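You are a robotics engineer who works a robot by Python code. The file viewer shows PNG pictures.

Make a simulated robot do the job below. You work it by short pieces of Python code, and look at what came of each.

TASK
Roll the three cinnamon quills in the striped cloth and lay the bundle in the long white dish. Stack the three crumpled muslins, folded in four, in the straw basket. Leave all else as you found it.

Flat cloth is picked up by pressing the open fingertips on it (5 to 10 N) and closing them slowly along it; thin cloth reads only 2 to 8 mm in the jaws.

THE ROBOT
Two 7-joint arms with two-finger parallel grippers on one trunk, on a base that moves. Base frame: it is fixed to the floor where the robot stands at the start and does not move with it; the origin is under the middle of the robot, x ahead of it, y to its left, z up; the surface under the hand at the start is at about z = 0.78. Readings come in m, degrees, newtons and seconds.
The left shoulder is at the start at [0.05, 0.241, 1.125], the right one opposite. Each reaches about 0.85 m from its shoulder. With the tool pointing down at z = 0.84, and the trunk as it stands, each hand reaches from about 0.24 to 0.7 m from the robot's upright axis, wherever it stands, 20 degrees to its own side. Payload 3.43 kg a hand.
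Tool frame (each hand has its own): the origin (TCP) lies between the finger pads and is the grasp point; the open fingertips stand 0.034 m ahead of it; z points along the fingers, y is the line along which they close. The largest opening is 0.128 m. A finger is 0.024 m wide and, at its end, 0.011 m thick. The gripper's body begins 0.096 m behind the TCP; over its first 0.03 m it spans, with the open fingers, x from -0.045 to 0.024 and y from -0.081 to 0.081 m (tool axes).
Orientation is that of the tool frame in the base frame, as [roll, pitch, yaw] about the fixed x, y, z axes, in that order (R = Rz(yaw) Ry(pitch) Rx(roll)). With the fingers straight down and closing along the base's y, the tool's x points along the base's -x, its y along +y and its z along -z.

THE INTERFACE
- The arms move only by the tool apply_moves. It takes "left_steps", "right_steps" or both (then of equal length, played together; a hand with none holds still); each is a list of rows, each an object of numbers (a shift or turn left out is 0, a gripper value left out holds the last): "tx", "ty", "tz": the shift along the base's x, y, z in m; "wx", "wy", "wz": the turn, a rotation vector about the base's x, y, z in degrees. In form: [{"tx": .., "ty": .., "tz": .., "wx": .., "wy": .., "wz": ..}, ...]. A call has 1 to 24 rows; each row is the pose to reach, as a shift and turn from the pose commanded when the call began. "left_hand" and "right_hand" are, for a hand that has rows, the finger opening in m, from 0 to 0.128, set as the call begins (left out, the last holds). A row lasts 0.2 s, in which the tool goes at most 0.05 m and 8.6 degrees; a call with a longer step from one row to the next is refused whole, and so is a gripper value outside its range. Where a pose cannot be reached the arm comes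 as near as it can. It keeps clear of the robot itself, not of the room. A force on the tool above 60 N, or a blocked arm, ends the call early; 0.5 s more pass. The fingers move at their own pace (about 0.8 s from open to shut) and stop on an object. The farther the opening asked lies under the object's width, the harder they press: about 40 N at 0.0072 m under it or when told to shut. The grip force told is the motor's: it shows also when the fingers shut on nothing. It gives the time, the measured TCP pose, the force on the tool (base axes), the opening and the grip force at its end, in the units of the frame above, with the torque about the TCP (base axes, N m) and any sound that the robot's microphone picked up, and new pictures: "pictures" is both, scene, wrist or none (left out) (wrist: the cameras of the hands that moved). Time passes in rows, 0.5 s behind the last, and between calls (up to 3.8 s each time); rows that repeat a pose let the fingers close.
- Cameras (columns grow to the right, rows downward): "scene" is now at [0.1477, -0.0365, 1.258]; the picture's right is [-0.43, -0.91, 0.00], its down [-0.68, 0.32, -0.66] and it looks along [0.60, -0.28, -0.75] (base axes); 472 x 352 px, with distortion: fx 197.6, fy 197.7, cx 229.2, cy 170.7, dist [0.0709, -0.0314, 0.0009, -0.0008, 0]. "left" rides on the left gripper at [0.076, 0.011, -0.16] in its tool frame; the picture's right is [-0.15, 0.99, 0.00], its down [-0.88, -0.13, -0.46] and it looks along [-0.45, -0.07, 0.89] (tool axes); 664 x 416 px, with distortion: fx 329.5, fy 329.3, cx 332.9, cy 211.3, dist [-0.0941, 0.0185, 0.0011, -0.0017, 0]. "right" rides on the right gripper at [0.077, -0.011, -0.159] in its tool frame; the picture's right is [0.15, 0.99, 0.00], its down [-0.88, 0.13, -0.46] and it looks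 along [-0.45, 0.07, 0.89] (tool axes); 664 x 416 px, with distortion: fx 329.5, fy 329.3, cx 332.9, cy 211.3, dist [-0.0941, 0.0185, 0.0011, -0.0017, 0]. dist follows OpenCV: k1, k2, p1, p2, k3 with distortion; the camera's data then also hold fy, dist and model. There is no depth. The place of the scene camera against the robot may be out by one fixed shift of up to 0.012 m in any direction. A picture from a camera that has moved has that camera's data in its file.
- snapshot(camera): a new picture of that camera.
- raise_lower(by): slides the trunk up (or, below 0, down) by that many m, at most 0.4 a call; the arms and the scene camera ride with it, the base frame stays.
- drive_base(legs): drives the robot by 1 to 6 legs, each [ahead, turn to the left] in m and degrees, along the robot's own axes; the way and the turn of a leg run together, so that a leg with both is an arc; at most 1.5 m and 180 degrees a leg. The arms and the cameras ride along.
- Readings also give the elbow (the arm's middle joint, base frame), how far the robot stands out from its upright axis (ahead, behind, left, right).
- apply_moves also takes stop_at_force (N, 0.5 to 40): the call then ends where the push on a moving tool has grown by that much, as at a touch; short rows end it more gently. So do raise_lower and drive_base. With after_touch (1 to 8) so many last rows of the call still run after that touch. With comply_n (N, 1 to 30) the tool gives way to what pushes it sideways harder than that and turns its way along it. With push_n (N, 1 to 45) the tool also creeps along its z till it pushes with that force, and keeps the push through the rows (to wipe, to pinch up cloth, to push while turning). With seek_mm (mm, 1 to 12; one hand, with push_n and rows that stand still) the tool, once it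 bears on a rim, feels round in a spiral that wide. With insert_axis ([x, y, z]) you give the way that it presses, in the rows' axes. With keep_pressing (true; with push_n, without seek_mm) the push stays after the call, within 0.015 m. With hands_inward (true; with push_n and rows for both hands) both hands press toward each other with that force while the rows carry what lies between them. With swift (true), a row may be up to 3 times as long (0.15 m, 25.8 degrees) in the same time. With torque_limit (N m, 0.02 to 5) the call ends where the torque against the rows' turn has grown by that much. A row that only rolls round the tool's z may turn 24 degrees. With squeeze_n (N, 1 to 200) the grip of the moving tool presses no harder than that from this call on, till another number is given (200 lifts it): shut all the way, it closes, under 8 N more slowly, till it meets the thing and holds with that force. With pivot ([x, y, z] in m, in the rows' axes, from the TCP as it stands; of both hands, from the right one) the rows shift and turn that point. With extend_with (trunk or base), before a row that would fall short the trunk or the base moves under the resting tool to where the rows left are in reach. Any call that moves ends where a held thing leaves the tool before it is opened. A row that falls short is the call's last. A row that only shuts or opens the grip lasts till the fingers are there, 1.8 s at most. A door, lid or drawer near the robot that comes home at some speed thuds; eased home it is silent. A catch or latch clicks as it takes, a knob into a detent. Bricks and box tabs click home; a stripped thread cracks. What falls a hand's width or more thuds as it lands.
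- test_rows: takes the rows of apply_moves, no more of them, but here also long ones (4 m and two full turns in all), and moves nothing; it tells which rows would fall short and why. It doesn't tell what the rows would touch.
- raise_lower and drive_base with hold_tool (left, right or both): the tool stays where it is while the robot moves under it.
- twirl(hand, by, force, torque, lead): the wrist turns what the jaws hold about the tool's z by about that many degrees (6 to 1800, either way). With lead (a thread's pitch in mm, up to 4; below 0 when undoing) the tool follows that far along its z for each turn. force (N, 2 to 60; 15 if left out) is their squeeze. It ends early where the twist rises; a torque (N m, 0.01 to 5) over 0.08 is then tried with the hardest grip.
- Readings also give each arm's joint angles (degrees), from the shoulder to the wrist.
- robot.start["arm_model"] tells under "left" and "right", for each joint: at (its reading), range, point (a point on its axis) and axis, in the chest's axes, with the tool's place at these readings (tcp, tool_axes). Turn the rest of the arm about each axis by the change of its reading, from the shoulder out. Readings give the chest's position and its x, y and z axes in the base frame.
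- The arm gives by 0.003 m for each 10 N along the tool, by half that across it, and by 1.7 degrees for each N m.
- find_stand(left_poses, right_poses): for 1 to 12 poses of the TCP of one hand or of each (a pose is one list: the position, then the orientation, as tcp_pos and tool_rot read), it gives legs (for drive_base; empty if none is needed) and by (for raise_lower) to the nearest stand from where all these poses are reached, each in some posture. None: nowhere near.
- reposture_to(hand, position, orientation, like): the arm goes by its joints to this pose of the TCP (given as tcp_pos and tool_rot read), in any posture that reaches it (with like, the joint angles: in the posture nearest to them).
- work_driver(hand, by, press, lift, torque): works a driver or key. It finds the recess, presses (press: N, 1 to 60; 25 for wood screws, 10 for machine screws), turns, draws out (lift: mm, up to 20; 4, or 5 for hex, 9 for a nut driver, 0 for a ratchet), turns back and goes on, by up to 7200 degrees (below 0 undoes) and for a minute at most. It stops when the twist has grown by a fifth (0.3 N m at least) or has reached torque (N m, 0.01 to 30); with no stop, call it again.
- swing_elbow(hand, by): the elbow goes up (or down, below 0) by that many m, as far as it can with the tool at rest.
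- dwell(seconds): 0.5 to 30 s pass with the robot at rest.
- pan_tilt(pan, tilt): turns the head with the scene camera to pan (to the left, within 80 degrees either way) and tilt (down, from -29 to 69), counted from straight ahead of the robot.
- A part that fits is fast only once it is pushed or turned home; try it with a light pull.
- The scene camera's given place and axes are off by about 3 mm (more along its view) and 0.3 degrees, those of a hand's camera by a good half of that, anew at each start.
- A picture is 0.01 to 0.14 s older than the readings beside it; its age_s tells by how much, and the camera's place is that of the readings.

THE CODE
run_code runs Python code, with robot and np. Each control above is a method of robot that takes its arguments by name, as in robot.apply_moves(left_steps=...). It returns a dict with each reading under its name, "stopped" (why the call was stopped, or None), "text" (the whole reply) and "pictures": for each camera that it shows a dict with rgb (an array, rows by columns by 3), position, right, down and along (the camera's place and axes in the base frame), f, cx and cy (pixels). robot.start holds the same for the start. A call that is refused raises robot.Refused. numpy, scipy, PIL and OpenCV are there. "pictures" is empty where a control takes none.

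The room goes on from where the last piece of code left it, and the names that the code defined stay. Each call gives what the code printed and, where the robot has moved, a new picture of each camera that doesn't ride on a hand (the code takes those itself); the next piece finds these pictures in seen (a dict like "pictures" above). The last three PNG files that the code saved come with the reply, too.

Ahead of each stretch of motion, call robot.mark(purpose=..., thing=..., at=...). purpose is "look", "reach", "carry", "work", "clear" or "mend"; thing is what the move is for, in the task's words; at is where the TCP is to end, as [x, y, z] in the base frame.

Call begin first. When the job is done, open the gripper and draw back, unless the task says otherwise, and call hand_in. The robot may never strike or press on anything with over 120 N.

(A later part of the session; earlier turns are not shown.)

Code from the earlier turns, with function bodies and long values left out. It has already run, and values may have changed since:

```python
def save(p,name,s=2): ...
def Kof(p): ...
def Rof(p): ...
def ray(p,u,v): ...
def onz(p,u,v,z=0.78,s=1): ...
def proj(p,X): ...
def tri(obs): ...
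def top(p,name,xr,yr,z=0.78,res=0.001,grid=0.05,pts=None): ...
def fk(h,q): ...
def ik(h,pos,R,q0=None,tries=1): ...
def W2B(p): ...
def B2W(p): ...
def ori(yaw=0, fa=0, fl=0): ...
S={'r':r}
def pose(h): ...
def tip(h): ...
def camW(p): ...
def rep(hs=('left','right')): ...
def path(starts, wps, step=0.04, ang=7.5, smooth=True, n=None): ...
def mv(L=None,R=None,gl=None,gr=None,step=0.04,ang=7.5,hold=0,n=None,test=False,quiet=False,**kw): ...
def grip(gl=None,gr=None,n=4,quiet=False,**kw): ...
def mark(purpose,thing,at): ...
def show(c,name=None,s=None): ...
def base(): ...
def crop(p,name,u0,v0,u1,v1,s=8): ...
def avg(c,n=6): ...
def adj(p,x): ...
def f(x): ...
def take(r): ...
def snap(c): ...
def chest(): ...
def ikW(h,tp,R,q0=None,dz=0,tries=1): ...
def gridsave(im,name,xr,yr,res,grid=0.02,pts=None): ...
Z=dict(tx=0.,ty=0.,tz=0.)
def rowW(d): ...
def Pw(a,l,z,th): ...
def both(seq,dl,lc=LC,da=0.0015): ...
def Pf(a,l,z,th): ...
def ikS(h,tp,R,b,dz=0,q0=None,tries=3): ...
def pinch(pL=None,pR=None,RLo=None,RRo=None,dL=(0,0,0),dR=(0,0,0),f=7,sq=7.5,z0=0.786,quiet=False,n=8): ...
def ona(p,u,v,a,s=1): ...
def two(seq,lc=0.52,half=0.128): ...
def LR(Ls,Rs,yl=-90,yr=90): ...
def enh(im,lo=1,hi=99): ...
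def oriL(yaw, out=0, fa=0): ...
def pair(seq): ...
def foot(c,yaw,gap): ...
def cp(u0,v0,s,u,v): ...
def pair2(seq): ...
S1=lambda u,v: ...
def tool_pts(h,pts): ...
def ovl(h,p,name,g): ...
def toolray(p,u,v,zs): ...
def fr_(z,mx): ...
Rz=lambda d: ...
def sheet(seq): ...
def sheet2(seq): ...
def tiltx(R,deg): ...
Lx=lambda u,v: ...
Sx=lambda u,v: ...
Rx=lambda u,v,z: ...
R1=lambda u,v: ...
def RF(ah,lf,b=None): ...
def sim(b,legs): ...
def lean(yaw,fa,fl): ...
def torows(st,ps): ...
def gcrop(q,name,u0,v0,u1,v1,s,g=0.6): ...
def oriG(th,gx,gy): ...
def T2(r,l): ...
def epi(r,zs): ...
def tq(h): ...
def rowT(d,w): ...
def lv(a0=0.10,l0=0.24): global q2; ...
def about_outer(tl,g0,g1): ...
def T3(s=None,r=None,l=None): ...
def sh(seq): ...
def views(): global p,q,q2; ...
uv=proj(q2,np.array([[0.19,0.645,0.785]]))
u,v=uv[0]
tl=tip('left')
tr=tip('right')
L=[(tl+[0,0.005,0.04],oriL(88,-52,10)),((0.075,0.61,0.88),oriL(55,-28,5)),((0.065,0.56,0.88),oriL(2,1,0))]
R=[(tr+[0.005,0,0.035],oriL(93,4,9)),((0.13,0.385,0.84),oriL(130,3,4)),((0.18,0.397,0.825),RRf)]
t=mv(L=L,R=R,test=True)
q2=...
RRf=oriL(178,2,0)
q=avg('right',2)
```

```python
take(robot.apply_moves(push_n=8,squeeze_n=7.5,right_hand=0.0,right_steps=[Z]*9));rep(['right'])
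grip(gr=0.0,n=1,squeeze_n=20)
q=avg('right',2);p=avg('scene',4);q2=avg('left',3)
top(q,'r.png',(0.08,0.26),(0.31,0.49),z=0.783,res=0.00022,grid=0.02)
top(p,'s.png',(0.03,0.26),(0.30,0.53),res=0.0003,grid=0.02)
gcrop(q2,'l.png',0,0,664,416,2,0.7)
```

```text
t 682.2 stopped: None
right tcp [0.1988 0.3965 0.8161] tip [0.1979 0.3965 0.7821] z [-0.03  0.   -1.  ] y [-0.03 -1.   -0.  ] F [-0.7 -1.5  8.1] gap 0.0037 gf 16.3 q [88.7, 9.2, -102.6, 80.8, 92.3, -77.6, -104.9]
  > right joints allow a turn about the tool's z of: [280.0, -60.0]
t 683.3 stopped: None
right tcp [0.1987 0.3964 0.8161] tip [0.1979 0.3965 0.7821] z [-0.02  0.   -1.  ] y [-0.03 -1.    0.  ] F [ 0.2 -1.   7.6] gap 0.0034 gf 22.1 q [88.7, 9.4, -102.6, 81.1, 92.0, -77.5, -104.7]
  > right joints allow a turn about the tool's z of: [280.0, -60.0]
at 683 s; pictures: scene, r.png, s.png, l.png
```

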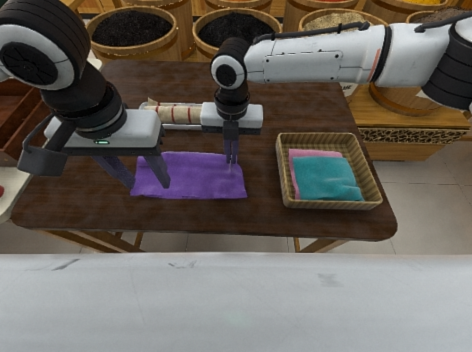

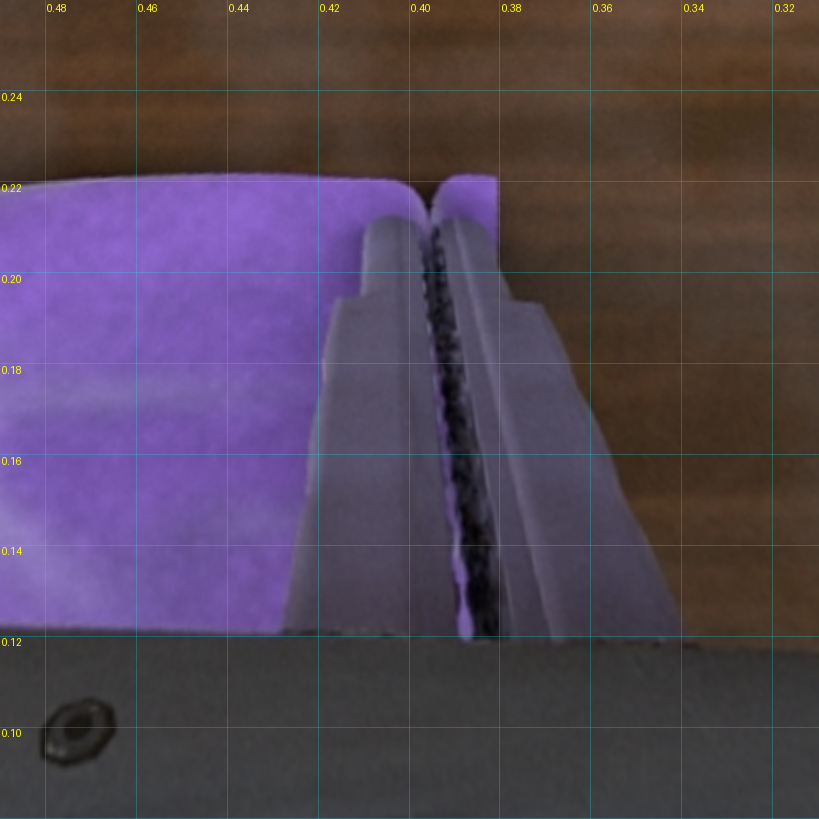

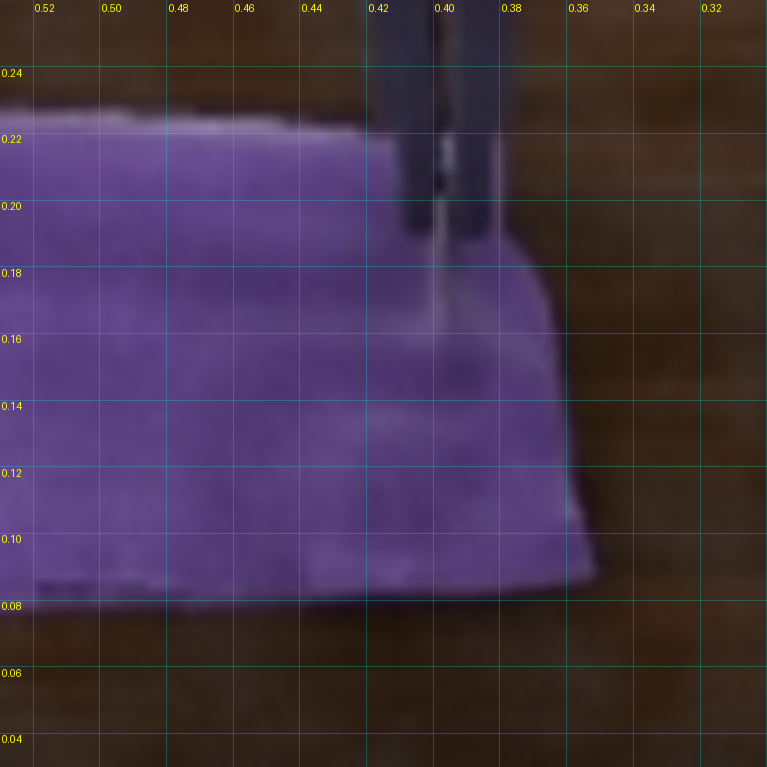

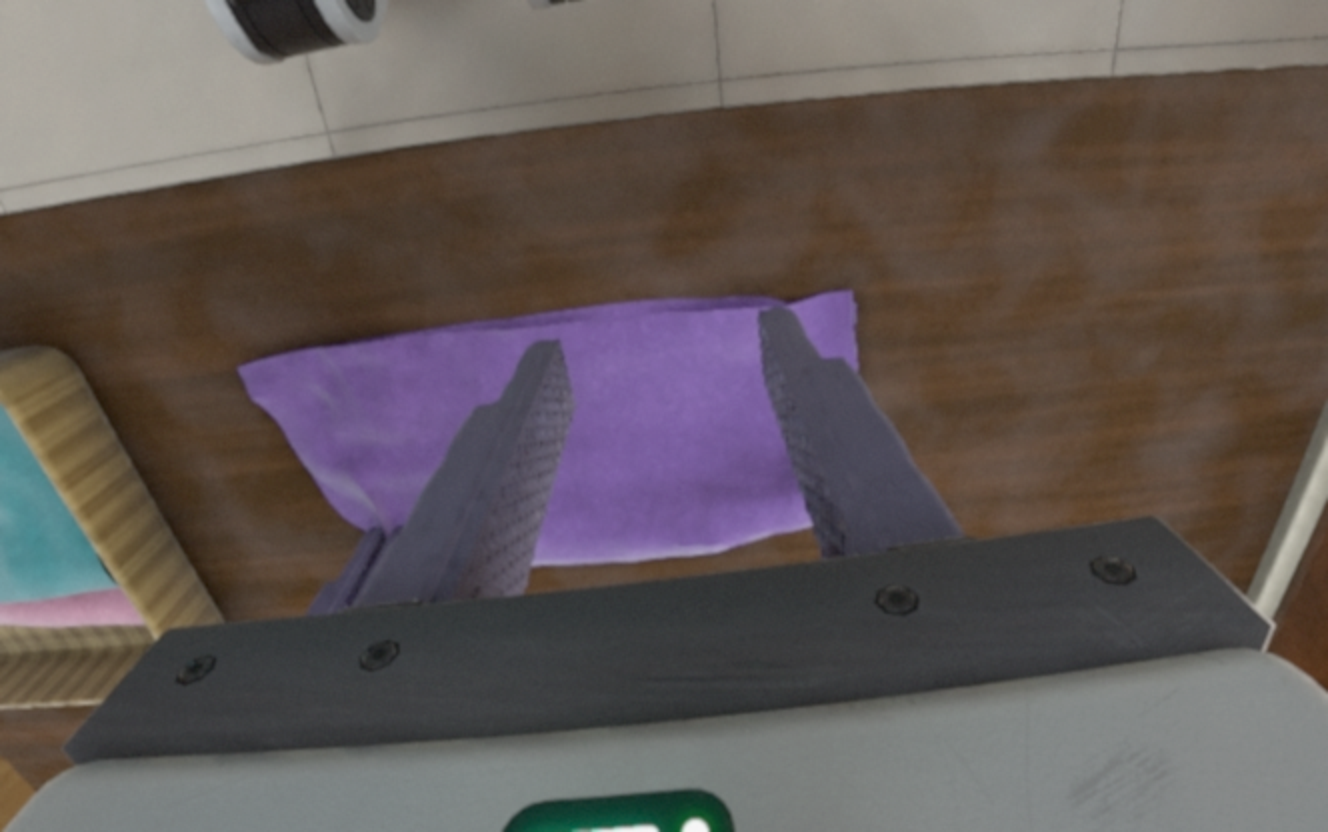

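```python
tr=tip('right')
L=[((0.09,0.385,0.835),oriL(3,1,0))]
R=[((tr[0]+0.001,tr[1],0.787),oriL(178,13,0))]
t=mv(L=L,R=R,test=True)
if 'every row' in t['text']:
    mark('reach','purple muslin, hem corner of its right end',(0.098,0.377,0.783))
    mv(L=L,R=R,step=0.035)
    lv(0.04,0.29);gcrop(q2,'l2.png',180,40,480,260,4,0.7)
    p=avg('scene',4);top(p,'s.png',(0.03,0.26),(0.30,0.53),res=0.0003,grid=0.02)
```

```text
6 rows every row is in reach
t 685.2 stopped: None
left tcp [0.0899 0.3852 0.8698] tip [0.0904 0.3852 0.8358] z [ 0.01  0.   -1.  ] y [-0.05  1.    0.  ] F [-0.4  2.5 -0.9] gap 0.0598 gf 0.1 q [92.3, 12.9, -96.3, 108.0, 89.5, -83.9, 96.0]
right tcp [0.2068 0.3952 0.8178] tip [0.199  0.3957 0.7847] z [-0.23  0.01 -0.97] y [-0.04 -1.   -0.01] F [-0.3 -0.9  2.7] gap 0.0033 gf 22.4 q [85.5, 5.6, -98.8, 65.1, 101.8, -85.5, -117.6]
  > left joints allow a turn about the tool's z of: [260.0, -70.0]
  > right joints allow a turn about the tool's z of: [310.0, -50.0]
at 685 s; pictures: scene, l.png, l2.png, s.png
```

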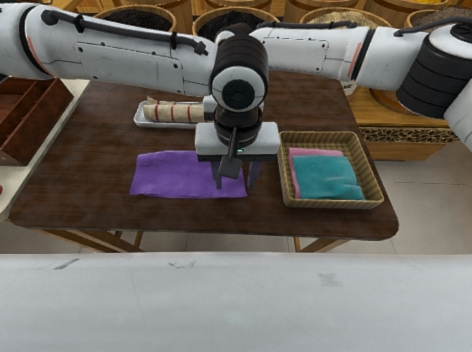

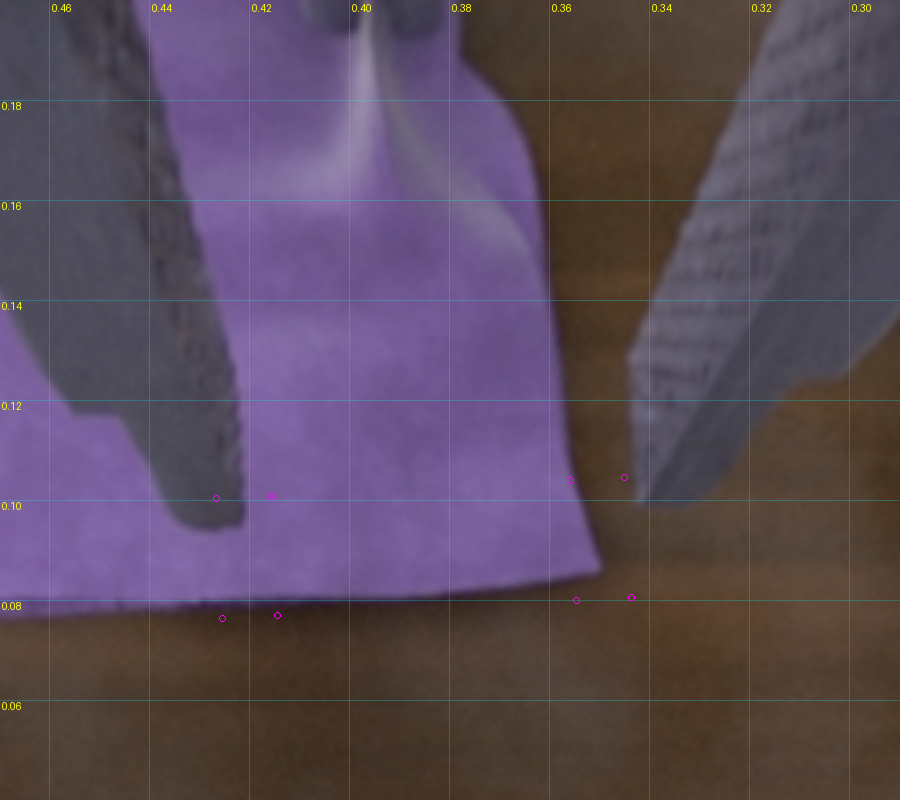

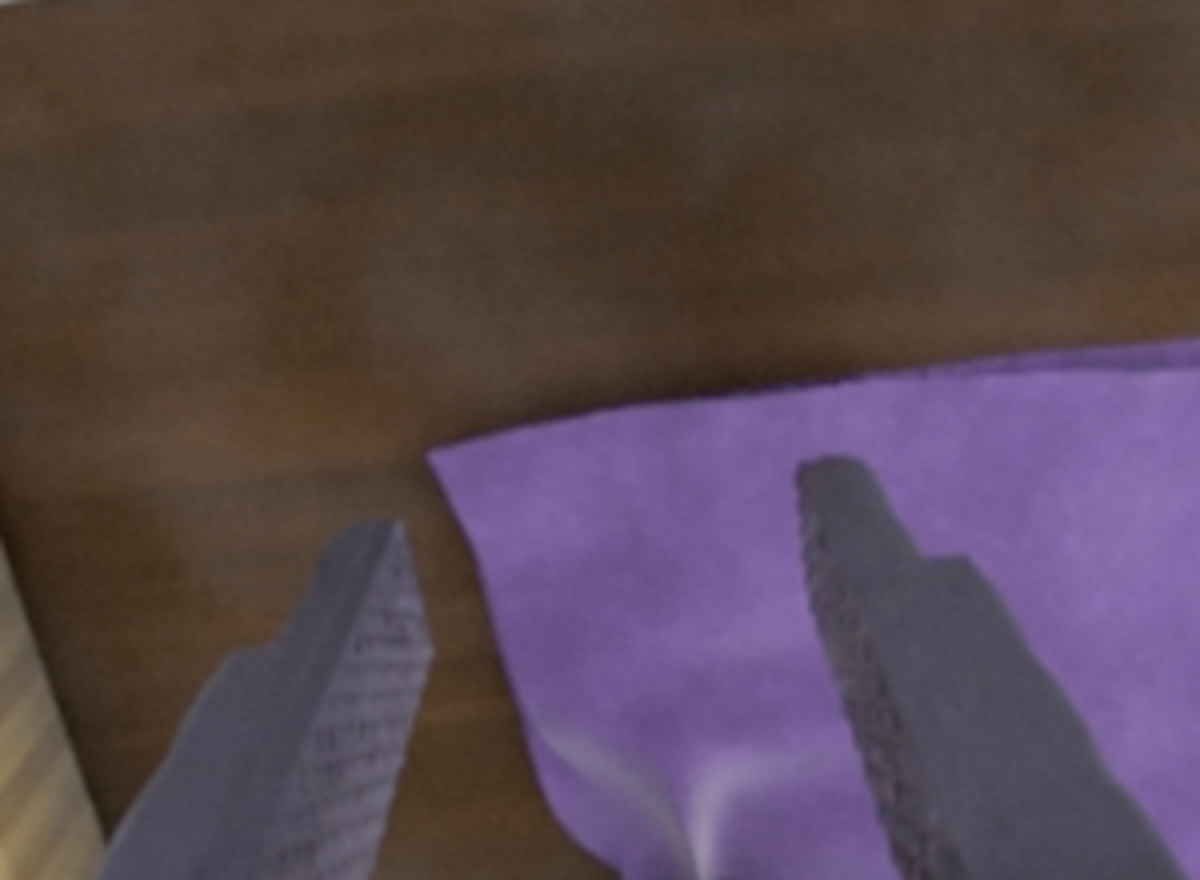

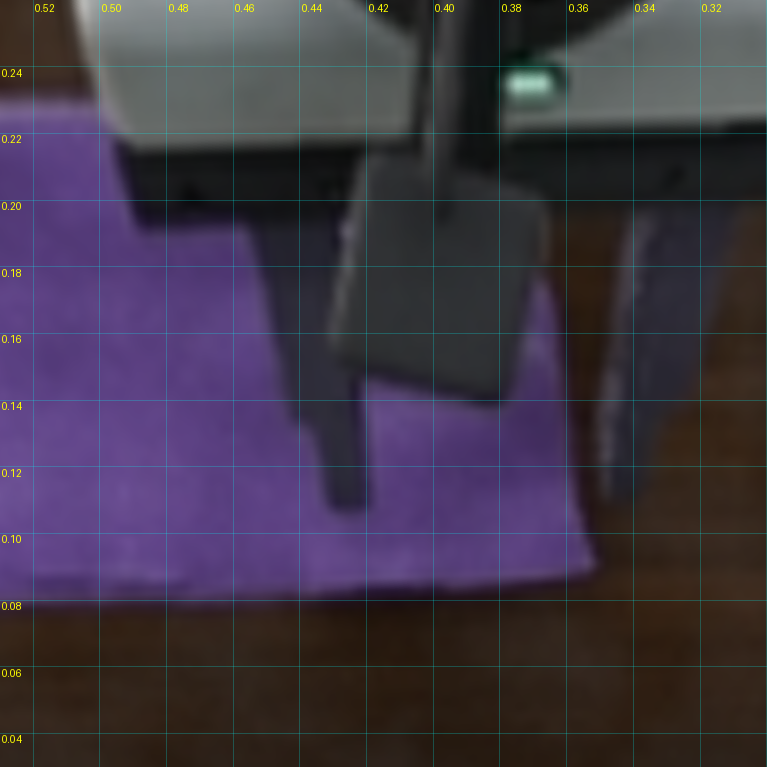

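```python
RLh=tiltx(oriL(9,0.7,0),2.0);nn=RLh[:2,1]/np.linalg.norm(RLh[:2,1])
cL=np.array([0.0935,0.3770])
mv(L=[((cL[0],cL[1],0.803),RLh),((cL[0],cL[1],0.7855),RLh)],step=0.018,quiet=True)
take(robot.apply_moves(push_n=9,keep_pressing=True,left_steps=[Z]*4));rep(['left']);print(tq('left'))
P,R_=pose('left');T_=tip('left');g=S['r']['left_finger_gap']
for sy in(-1,1):
    print(sy,[(T_+R_@np.array([sx*0.012,sy*(g/2+0.003),0])).round(4) for sx in(-1,1)])
lv(0.04,0.29);gcrop(q2,'l2.png',200,80,470,260,4,0.7)
```

```text
t 687.5 stopped: None
left tcp [0.0926 0.3758 0.8154] tip [0.0929 0.3769 0.7814] z [ 0.01  0.03 -1.  ] y [-0.15  0.99  0.03] F [-0.7  3.4  9. ] gap 0.0595 gf 0.1 q [86.8, 9.0, -101.0, 102.9, 83.7, -81.4, 101.3]
  > left joints allow a turn about the tool's z of: [270.0, -70.0]
[-0.249  0.017  0.09 ]
-1 [array([0.1097, 0.3463, 0.7806]), array([0.0859, 0.3428, 0.7803])]
1 [array([0.1   , 0.4111, 0.7826]), array([0.0762, 0.4075, 0.7822])]
at 688 s; pictures: scene, l.png, l2.png
```

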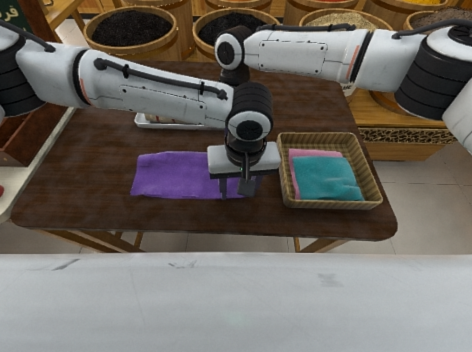

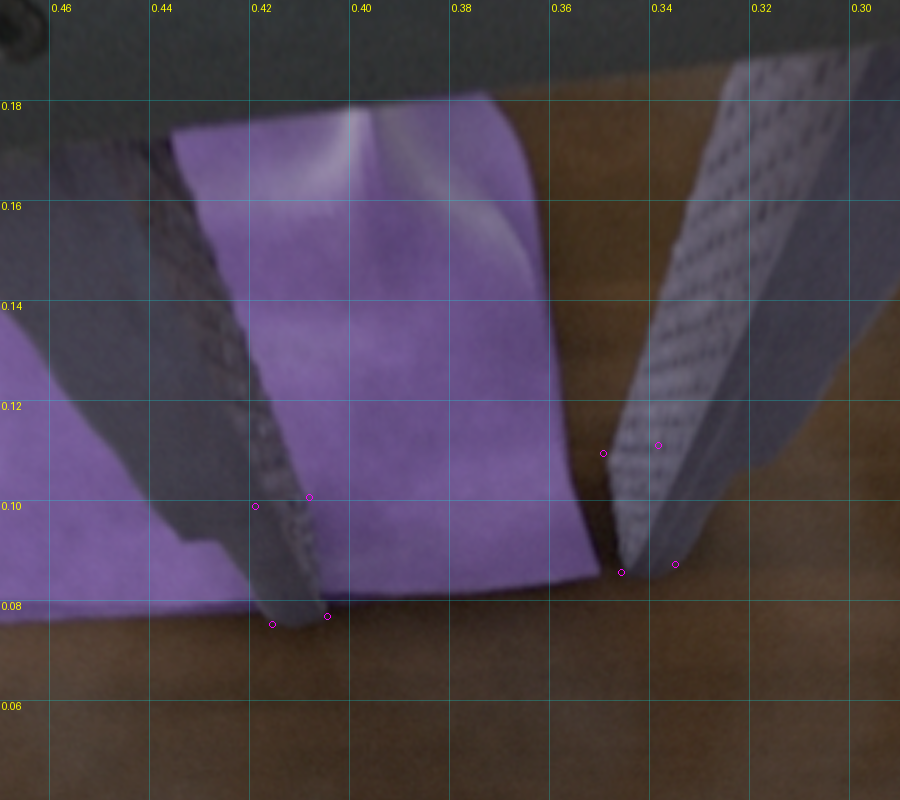

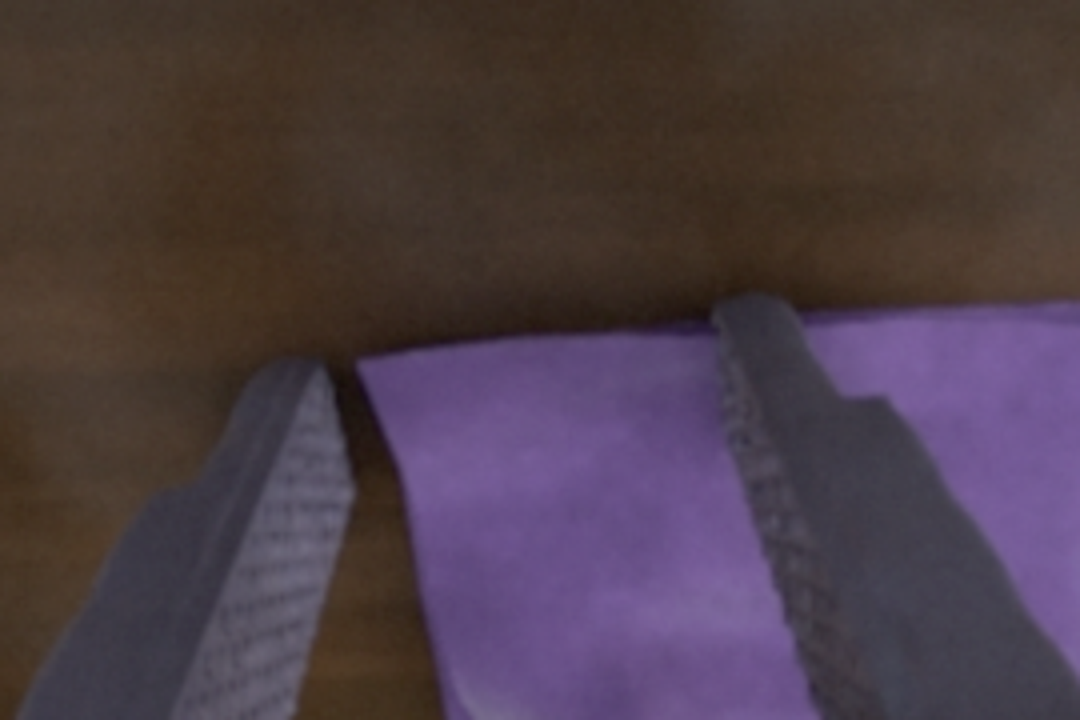

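```python
P,R_=pose('left');cur=np.degrees(np.arcsin(R_[2,1]));print(cur)
ax=-R_[:,0].copy();ax[2]=0;ax/=np.linalg.norm(ax)
rows=[]
for k in range(1,23):
    s=min(0.0265,0.0015*k);gk=max(0.010,0.0595-0.003*k)
    tl=min(4.3,np.degrees(0.0017/(gk+0.011)))-cur
    d=np.r_[nn*(s-0.034*np.radians(tl)),0]
    rows.append(rowT(d,ax*tl))
take(robot.apply_moves(push_n=9,squeeze_n=7.5,left_hand=0.0,left_steps=rows));rep(['left'])
grip(gl=0.0,n=1,squeeze_n=20)
q2=avg('left',3);gcrop(q2,'l2.png',270,110,400,240,7,0.6);lv(0.04,0.29)
```

```text
1.6997902136652032
t 692.1 stopped: None
left tcp [0.0897 0.3956 0.8153] tip [0.0899 0.3978 0.7814] z [ 0.01  0.06 -1.  ] y [-0.15  0.99  0.06] F [ 1.6 -8.2  9.4] gap 0.0163 gf 4.7 q [87.2, 11.3, -101.6, 105.2, 83.9, -82.7, 101.5]
  > left joints allow a turn about the tool's z of: [270.0, -70.0]
t 693.2 stopped: None
left tcp [0.0894 0.398  0.8153] tip [0.0895 0.4006 0.7814] z [ 0.    0.08 -1.  ] y [-0.15  0.99  0.08] F [-0.  -1.6  9.2] gap 0.0032 gf 18.0 q [87.2, 11.1, -101.7, 104.9, 84.2, -83.4, 101.4]
  > left joints allow a turn about the tool's z of: [270.0, -70.0]
at 693 s; pictures: scene, l2.png, l.png
```

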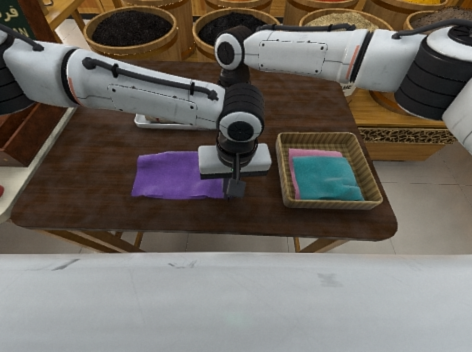

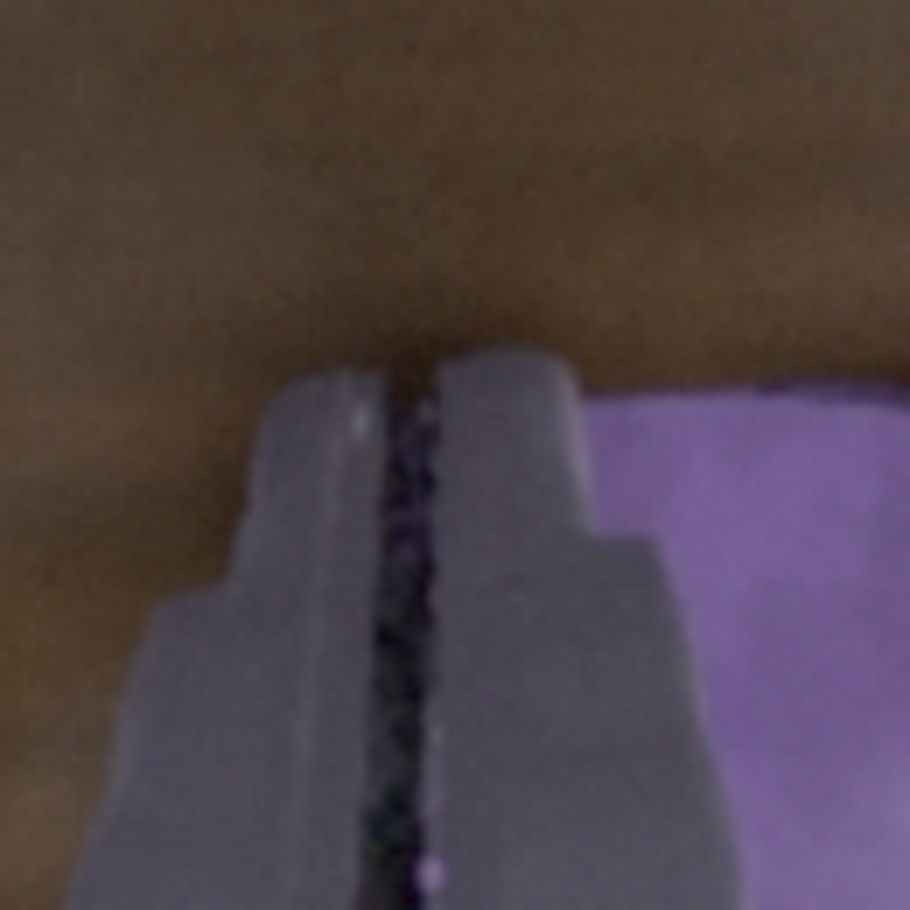

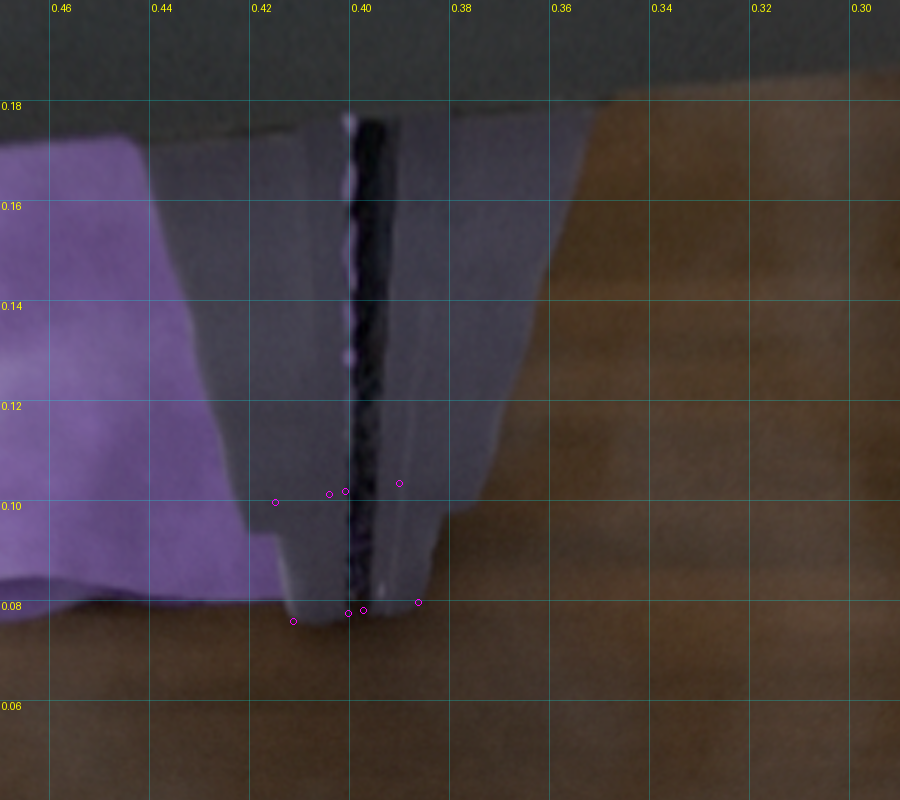

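```python
L,R=pair([(0.144,0.400,0.80,179,0.0535,6,0),(0.144,0.408,0.845,180,0.053,7.5,0)])
L[0]=(L[0][0],oriL(5,3,0));R[0]=(R[0][0],oriL(178,11,0))
t=mv(L=L,R=R,test=True)
if 'every row' in t['text']:
    mark('carry','purple muslin, folded strip',(0.144,0.408,0.845))
    mv(L=L,R=R,step=0.02)
    p=avg('scene',4);q2=avg('left',3);q=avg('right',3)
    gcrop(p,'s.png',110,120,290,230,6,0.8);gcrop(q2,'l.png',150,40,600,300,3,0.7);gcrop(q,'r.png',0,60,500,300,3,0.8)
```

```text
2 rows every row is in reach
t 694.9 stopped: None
left tcp [0.086  0.4106 0.8733] tip [0.0904 0.4108 0.8396] z [ 0.13  0.01 -0.99] y [-0.    1.    0.01] F [ 1.3  1.5 -0.1] gap 0.0029 gf 17.7 q [93.3, 17.3, -97.4, 117.3, 82.6, -84.2, 98.6]
right tcp [0.2009 0.4084 0.8776] tip [0.1963 0.4084 0.8439] z [-0.14 -0.   -0.99] y [ 0. -1. -0.] F [ 0.2  1.  -0.2] gap 0.0033 gf 21.7 q [92.3, 6.2, -96.9, 73.0, 101.4, -87.2, -112.2]
  > left joints allow a turn about the tool's z of: [270.0, -70.0]
  > right joints allow a turn about the tool's z of: [300.0, -60.0]
at 695 s; pictures: scene, s.png, l.png, r.png
```

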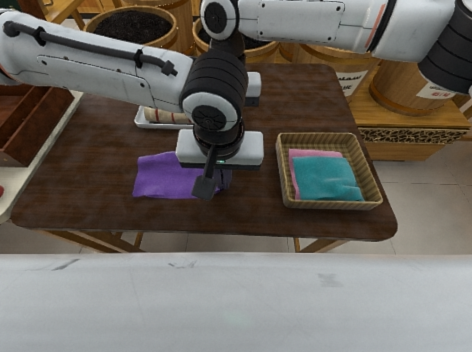

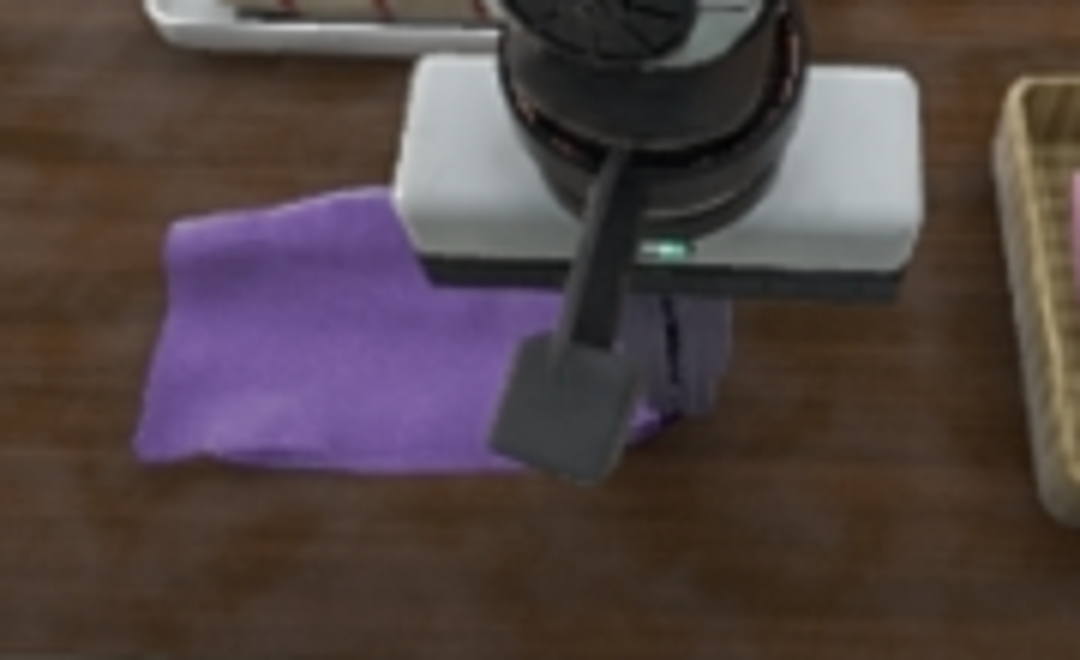

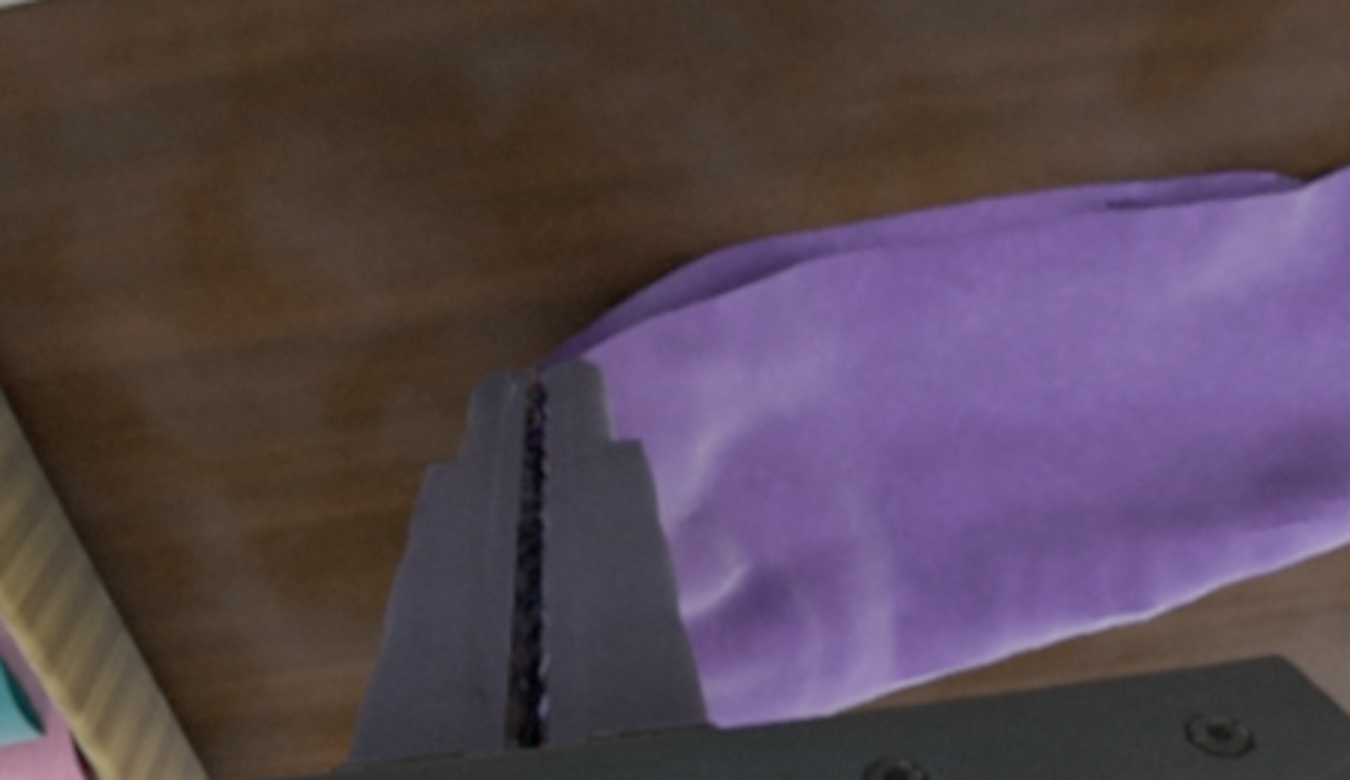

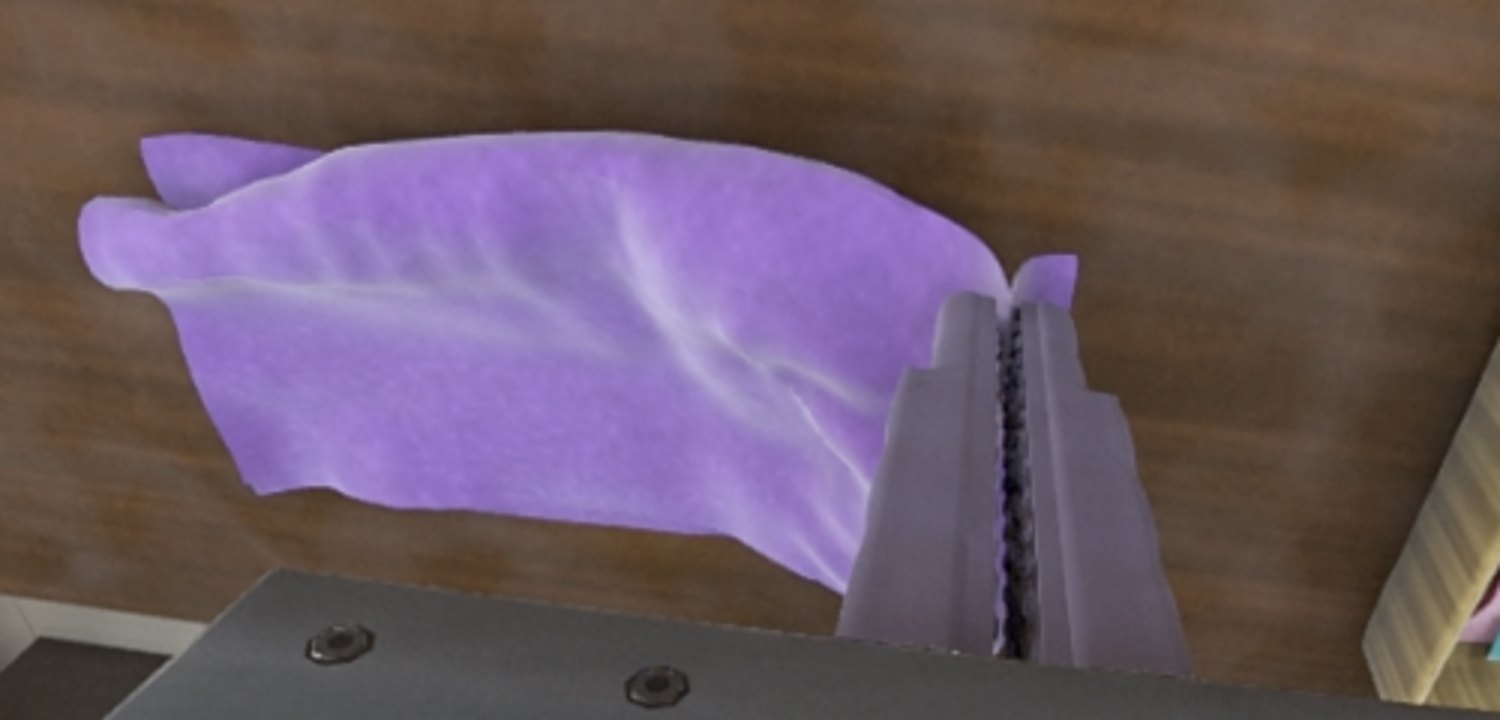

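```python
L,R=pair([(0.148,0.42,0.95,180,0.053,8,0),(0.155,0.41,1.045,172,0.053,9,0),(0.15,0.37,1.09,140,0.053,10,0),(0.12,0.28,1.095,105,0.053,10,0)])
t=mv(L=L,R=R,test=True)
if 'every row' in t['text']:
    mark('carry','purple muslin to the straw basket',(0.06,0.155,1.09))
    mv(L=L,R=R,step=0.03,ang=6)
    p=avg('scene',4);q2=avg('left',3);q=avg('right',3)
    gcrop(p,'s.png',150,40,420,260,4,0.8);gcrop(q2,'l.png',150,40,600,300,3,0.7);gcrop(q,'r.png',100,40,550,300,3,0.8)
```

```text
16 rows every row is in reach
t 699.5 stopped: None
left tcp [0.1055 0.3368 1.1283] tip [0.107  0.331  1.0948] z [ 0.04 -0.17 -0.98] y [ 0.97  0.26 -0.  ] F [ 2.1  1.7 -0.4] gap 0.0029 gf 17.2 q [110.5, 7.0, -70.2, 88.8, 109.2, -101.6, 12.1]
right tcp [0.1355 0.2232 1.1281] tip [0.1336 0.2289 1.0946] z [-0.05  0.17 -0.98] y [-0.97 -0.26  0.01] F [-0.3  0.4 -0.9] gap 0.0033 gf 22.9 q [122.3, 44.7, -89.1, 99.4, 125.1, -101.6, -41.5]
  > left joints allow a turn about the tool's z of: [180.0, -190.0]
  > right joints allow a turn about the tool's z of: [240.0, -130.0]
at 701 s; pictures: scene, s.png, l.png, r.png
```

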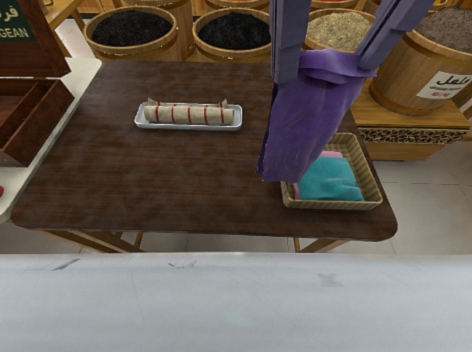

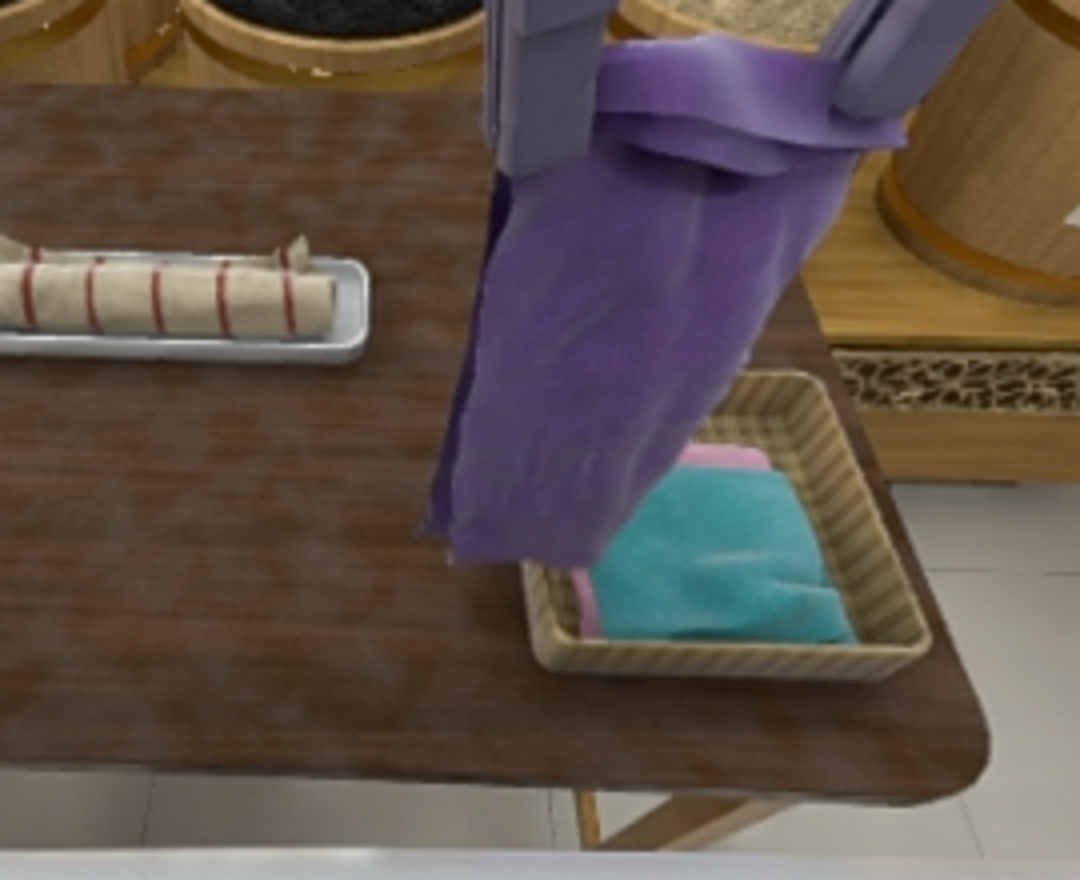

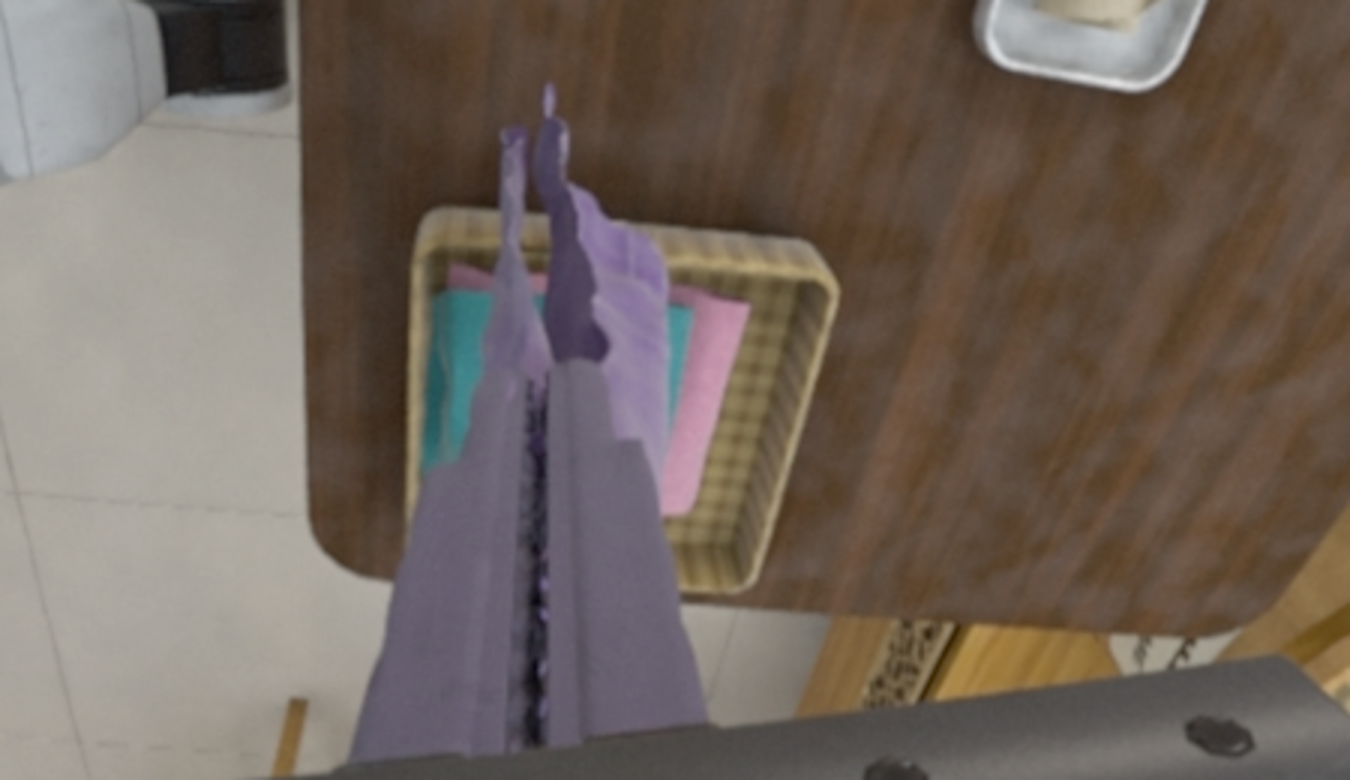

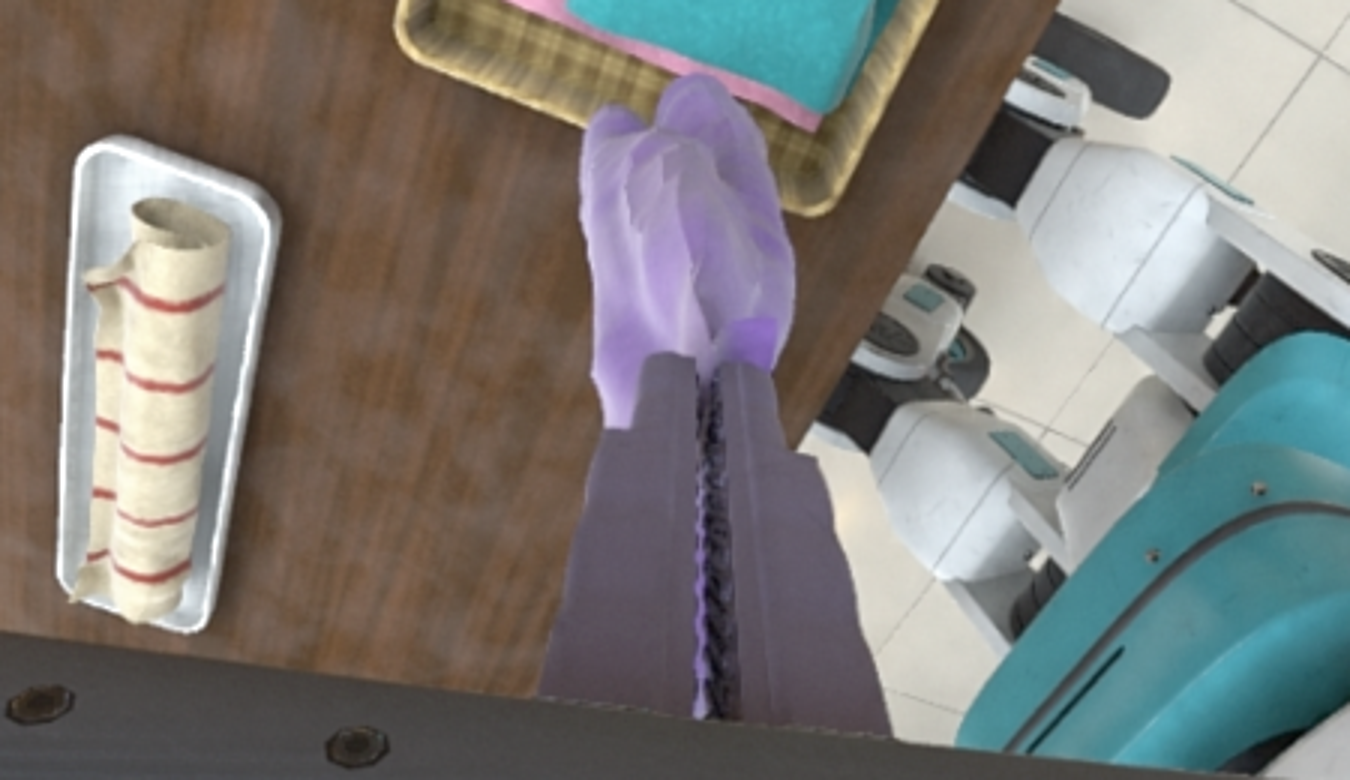

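```python
gcrop(p,'s.png',240,140,330,200,12,0.7);gcrop(q2,'l.png',290,55,400,175,8,0.7)
```

```text
at 701 s; pictures: s.png, l.png
```

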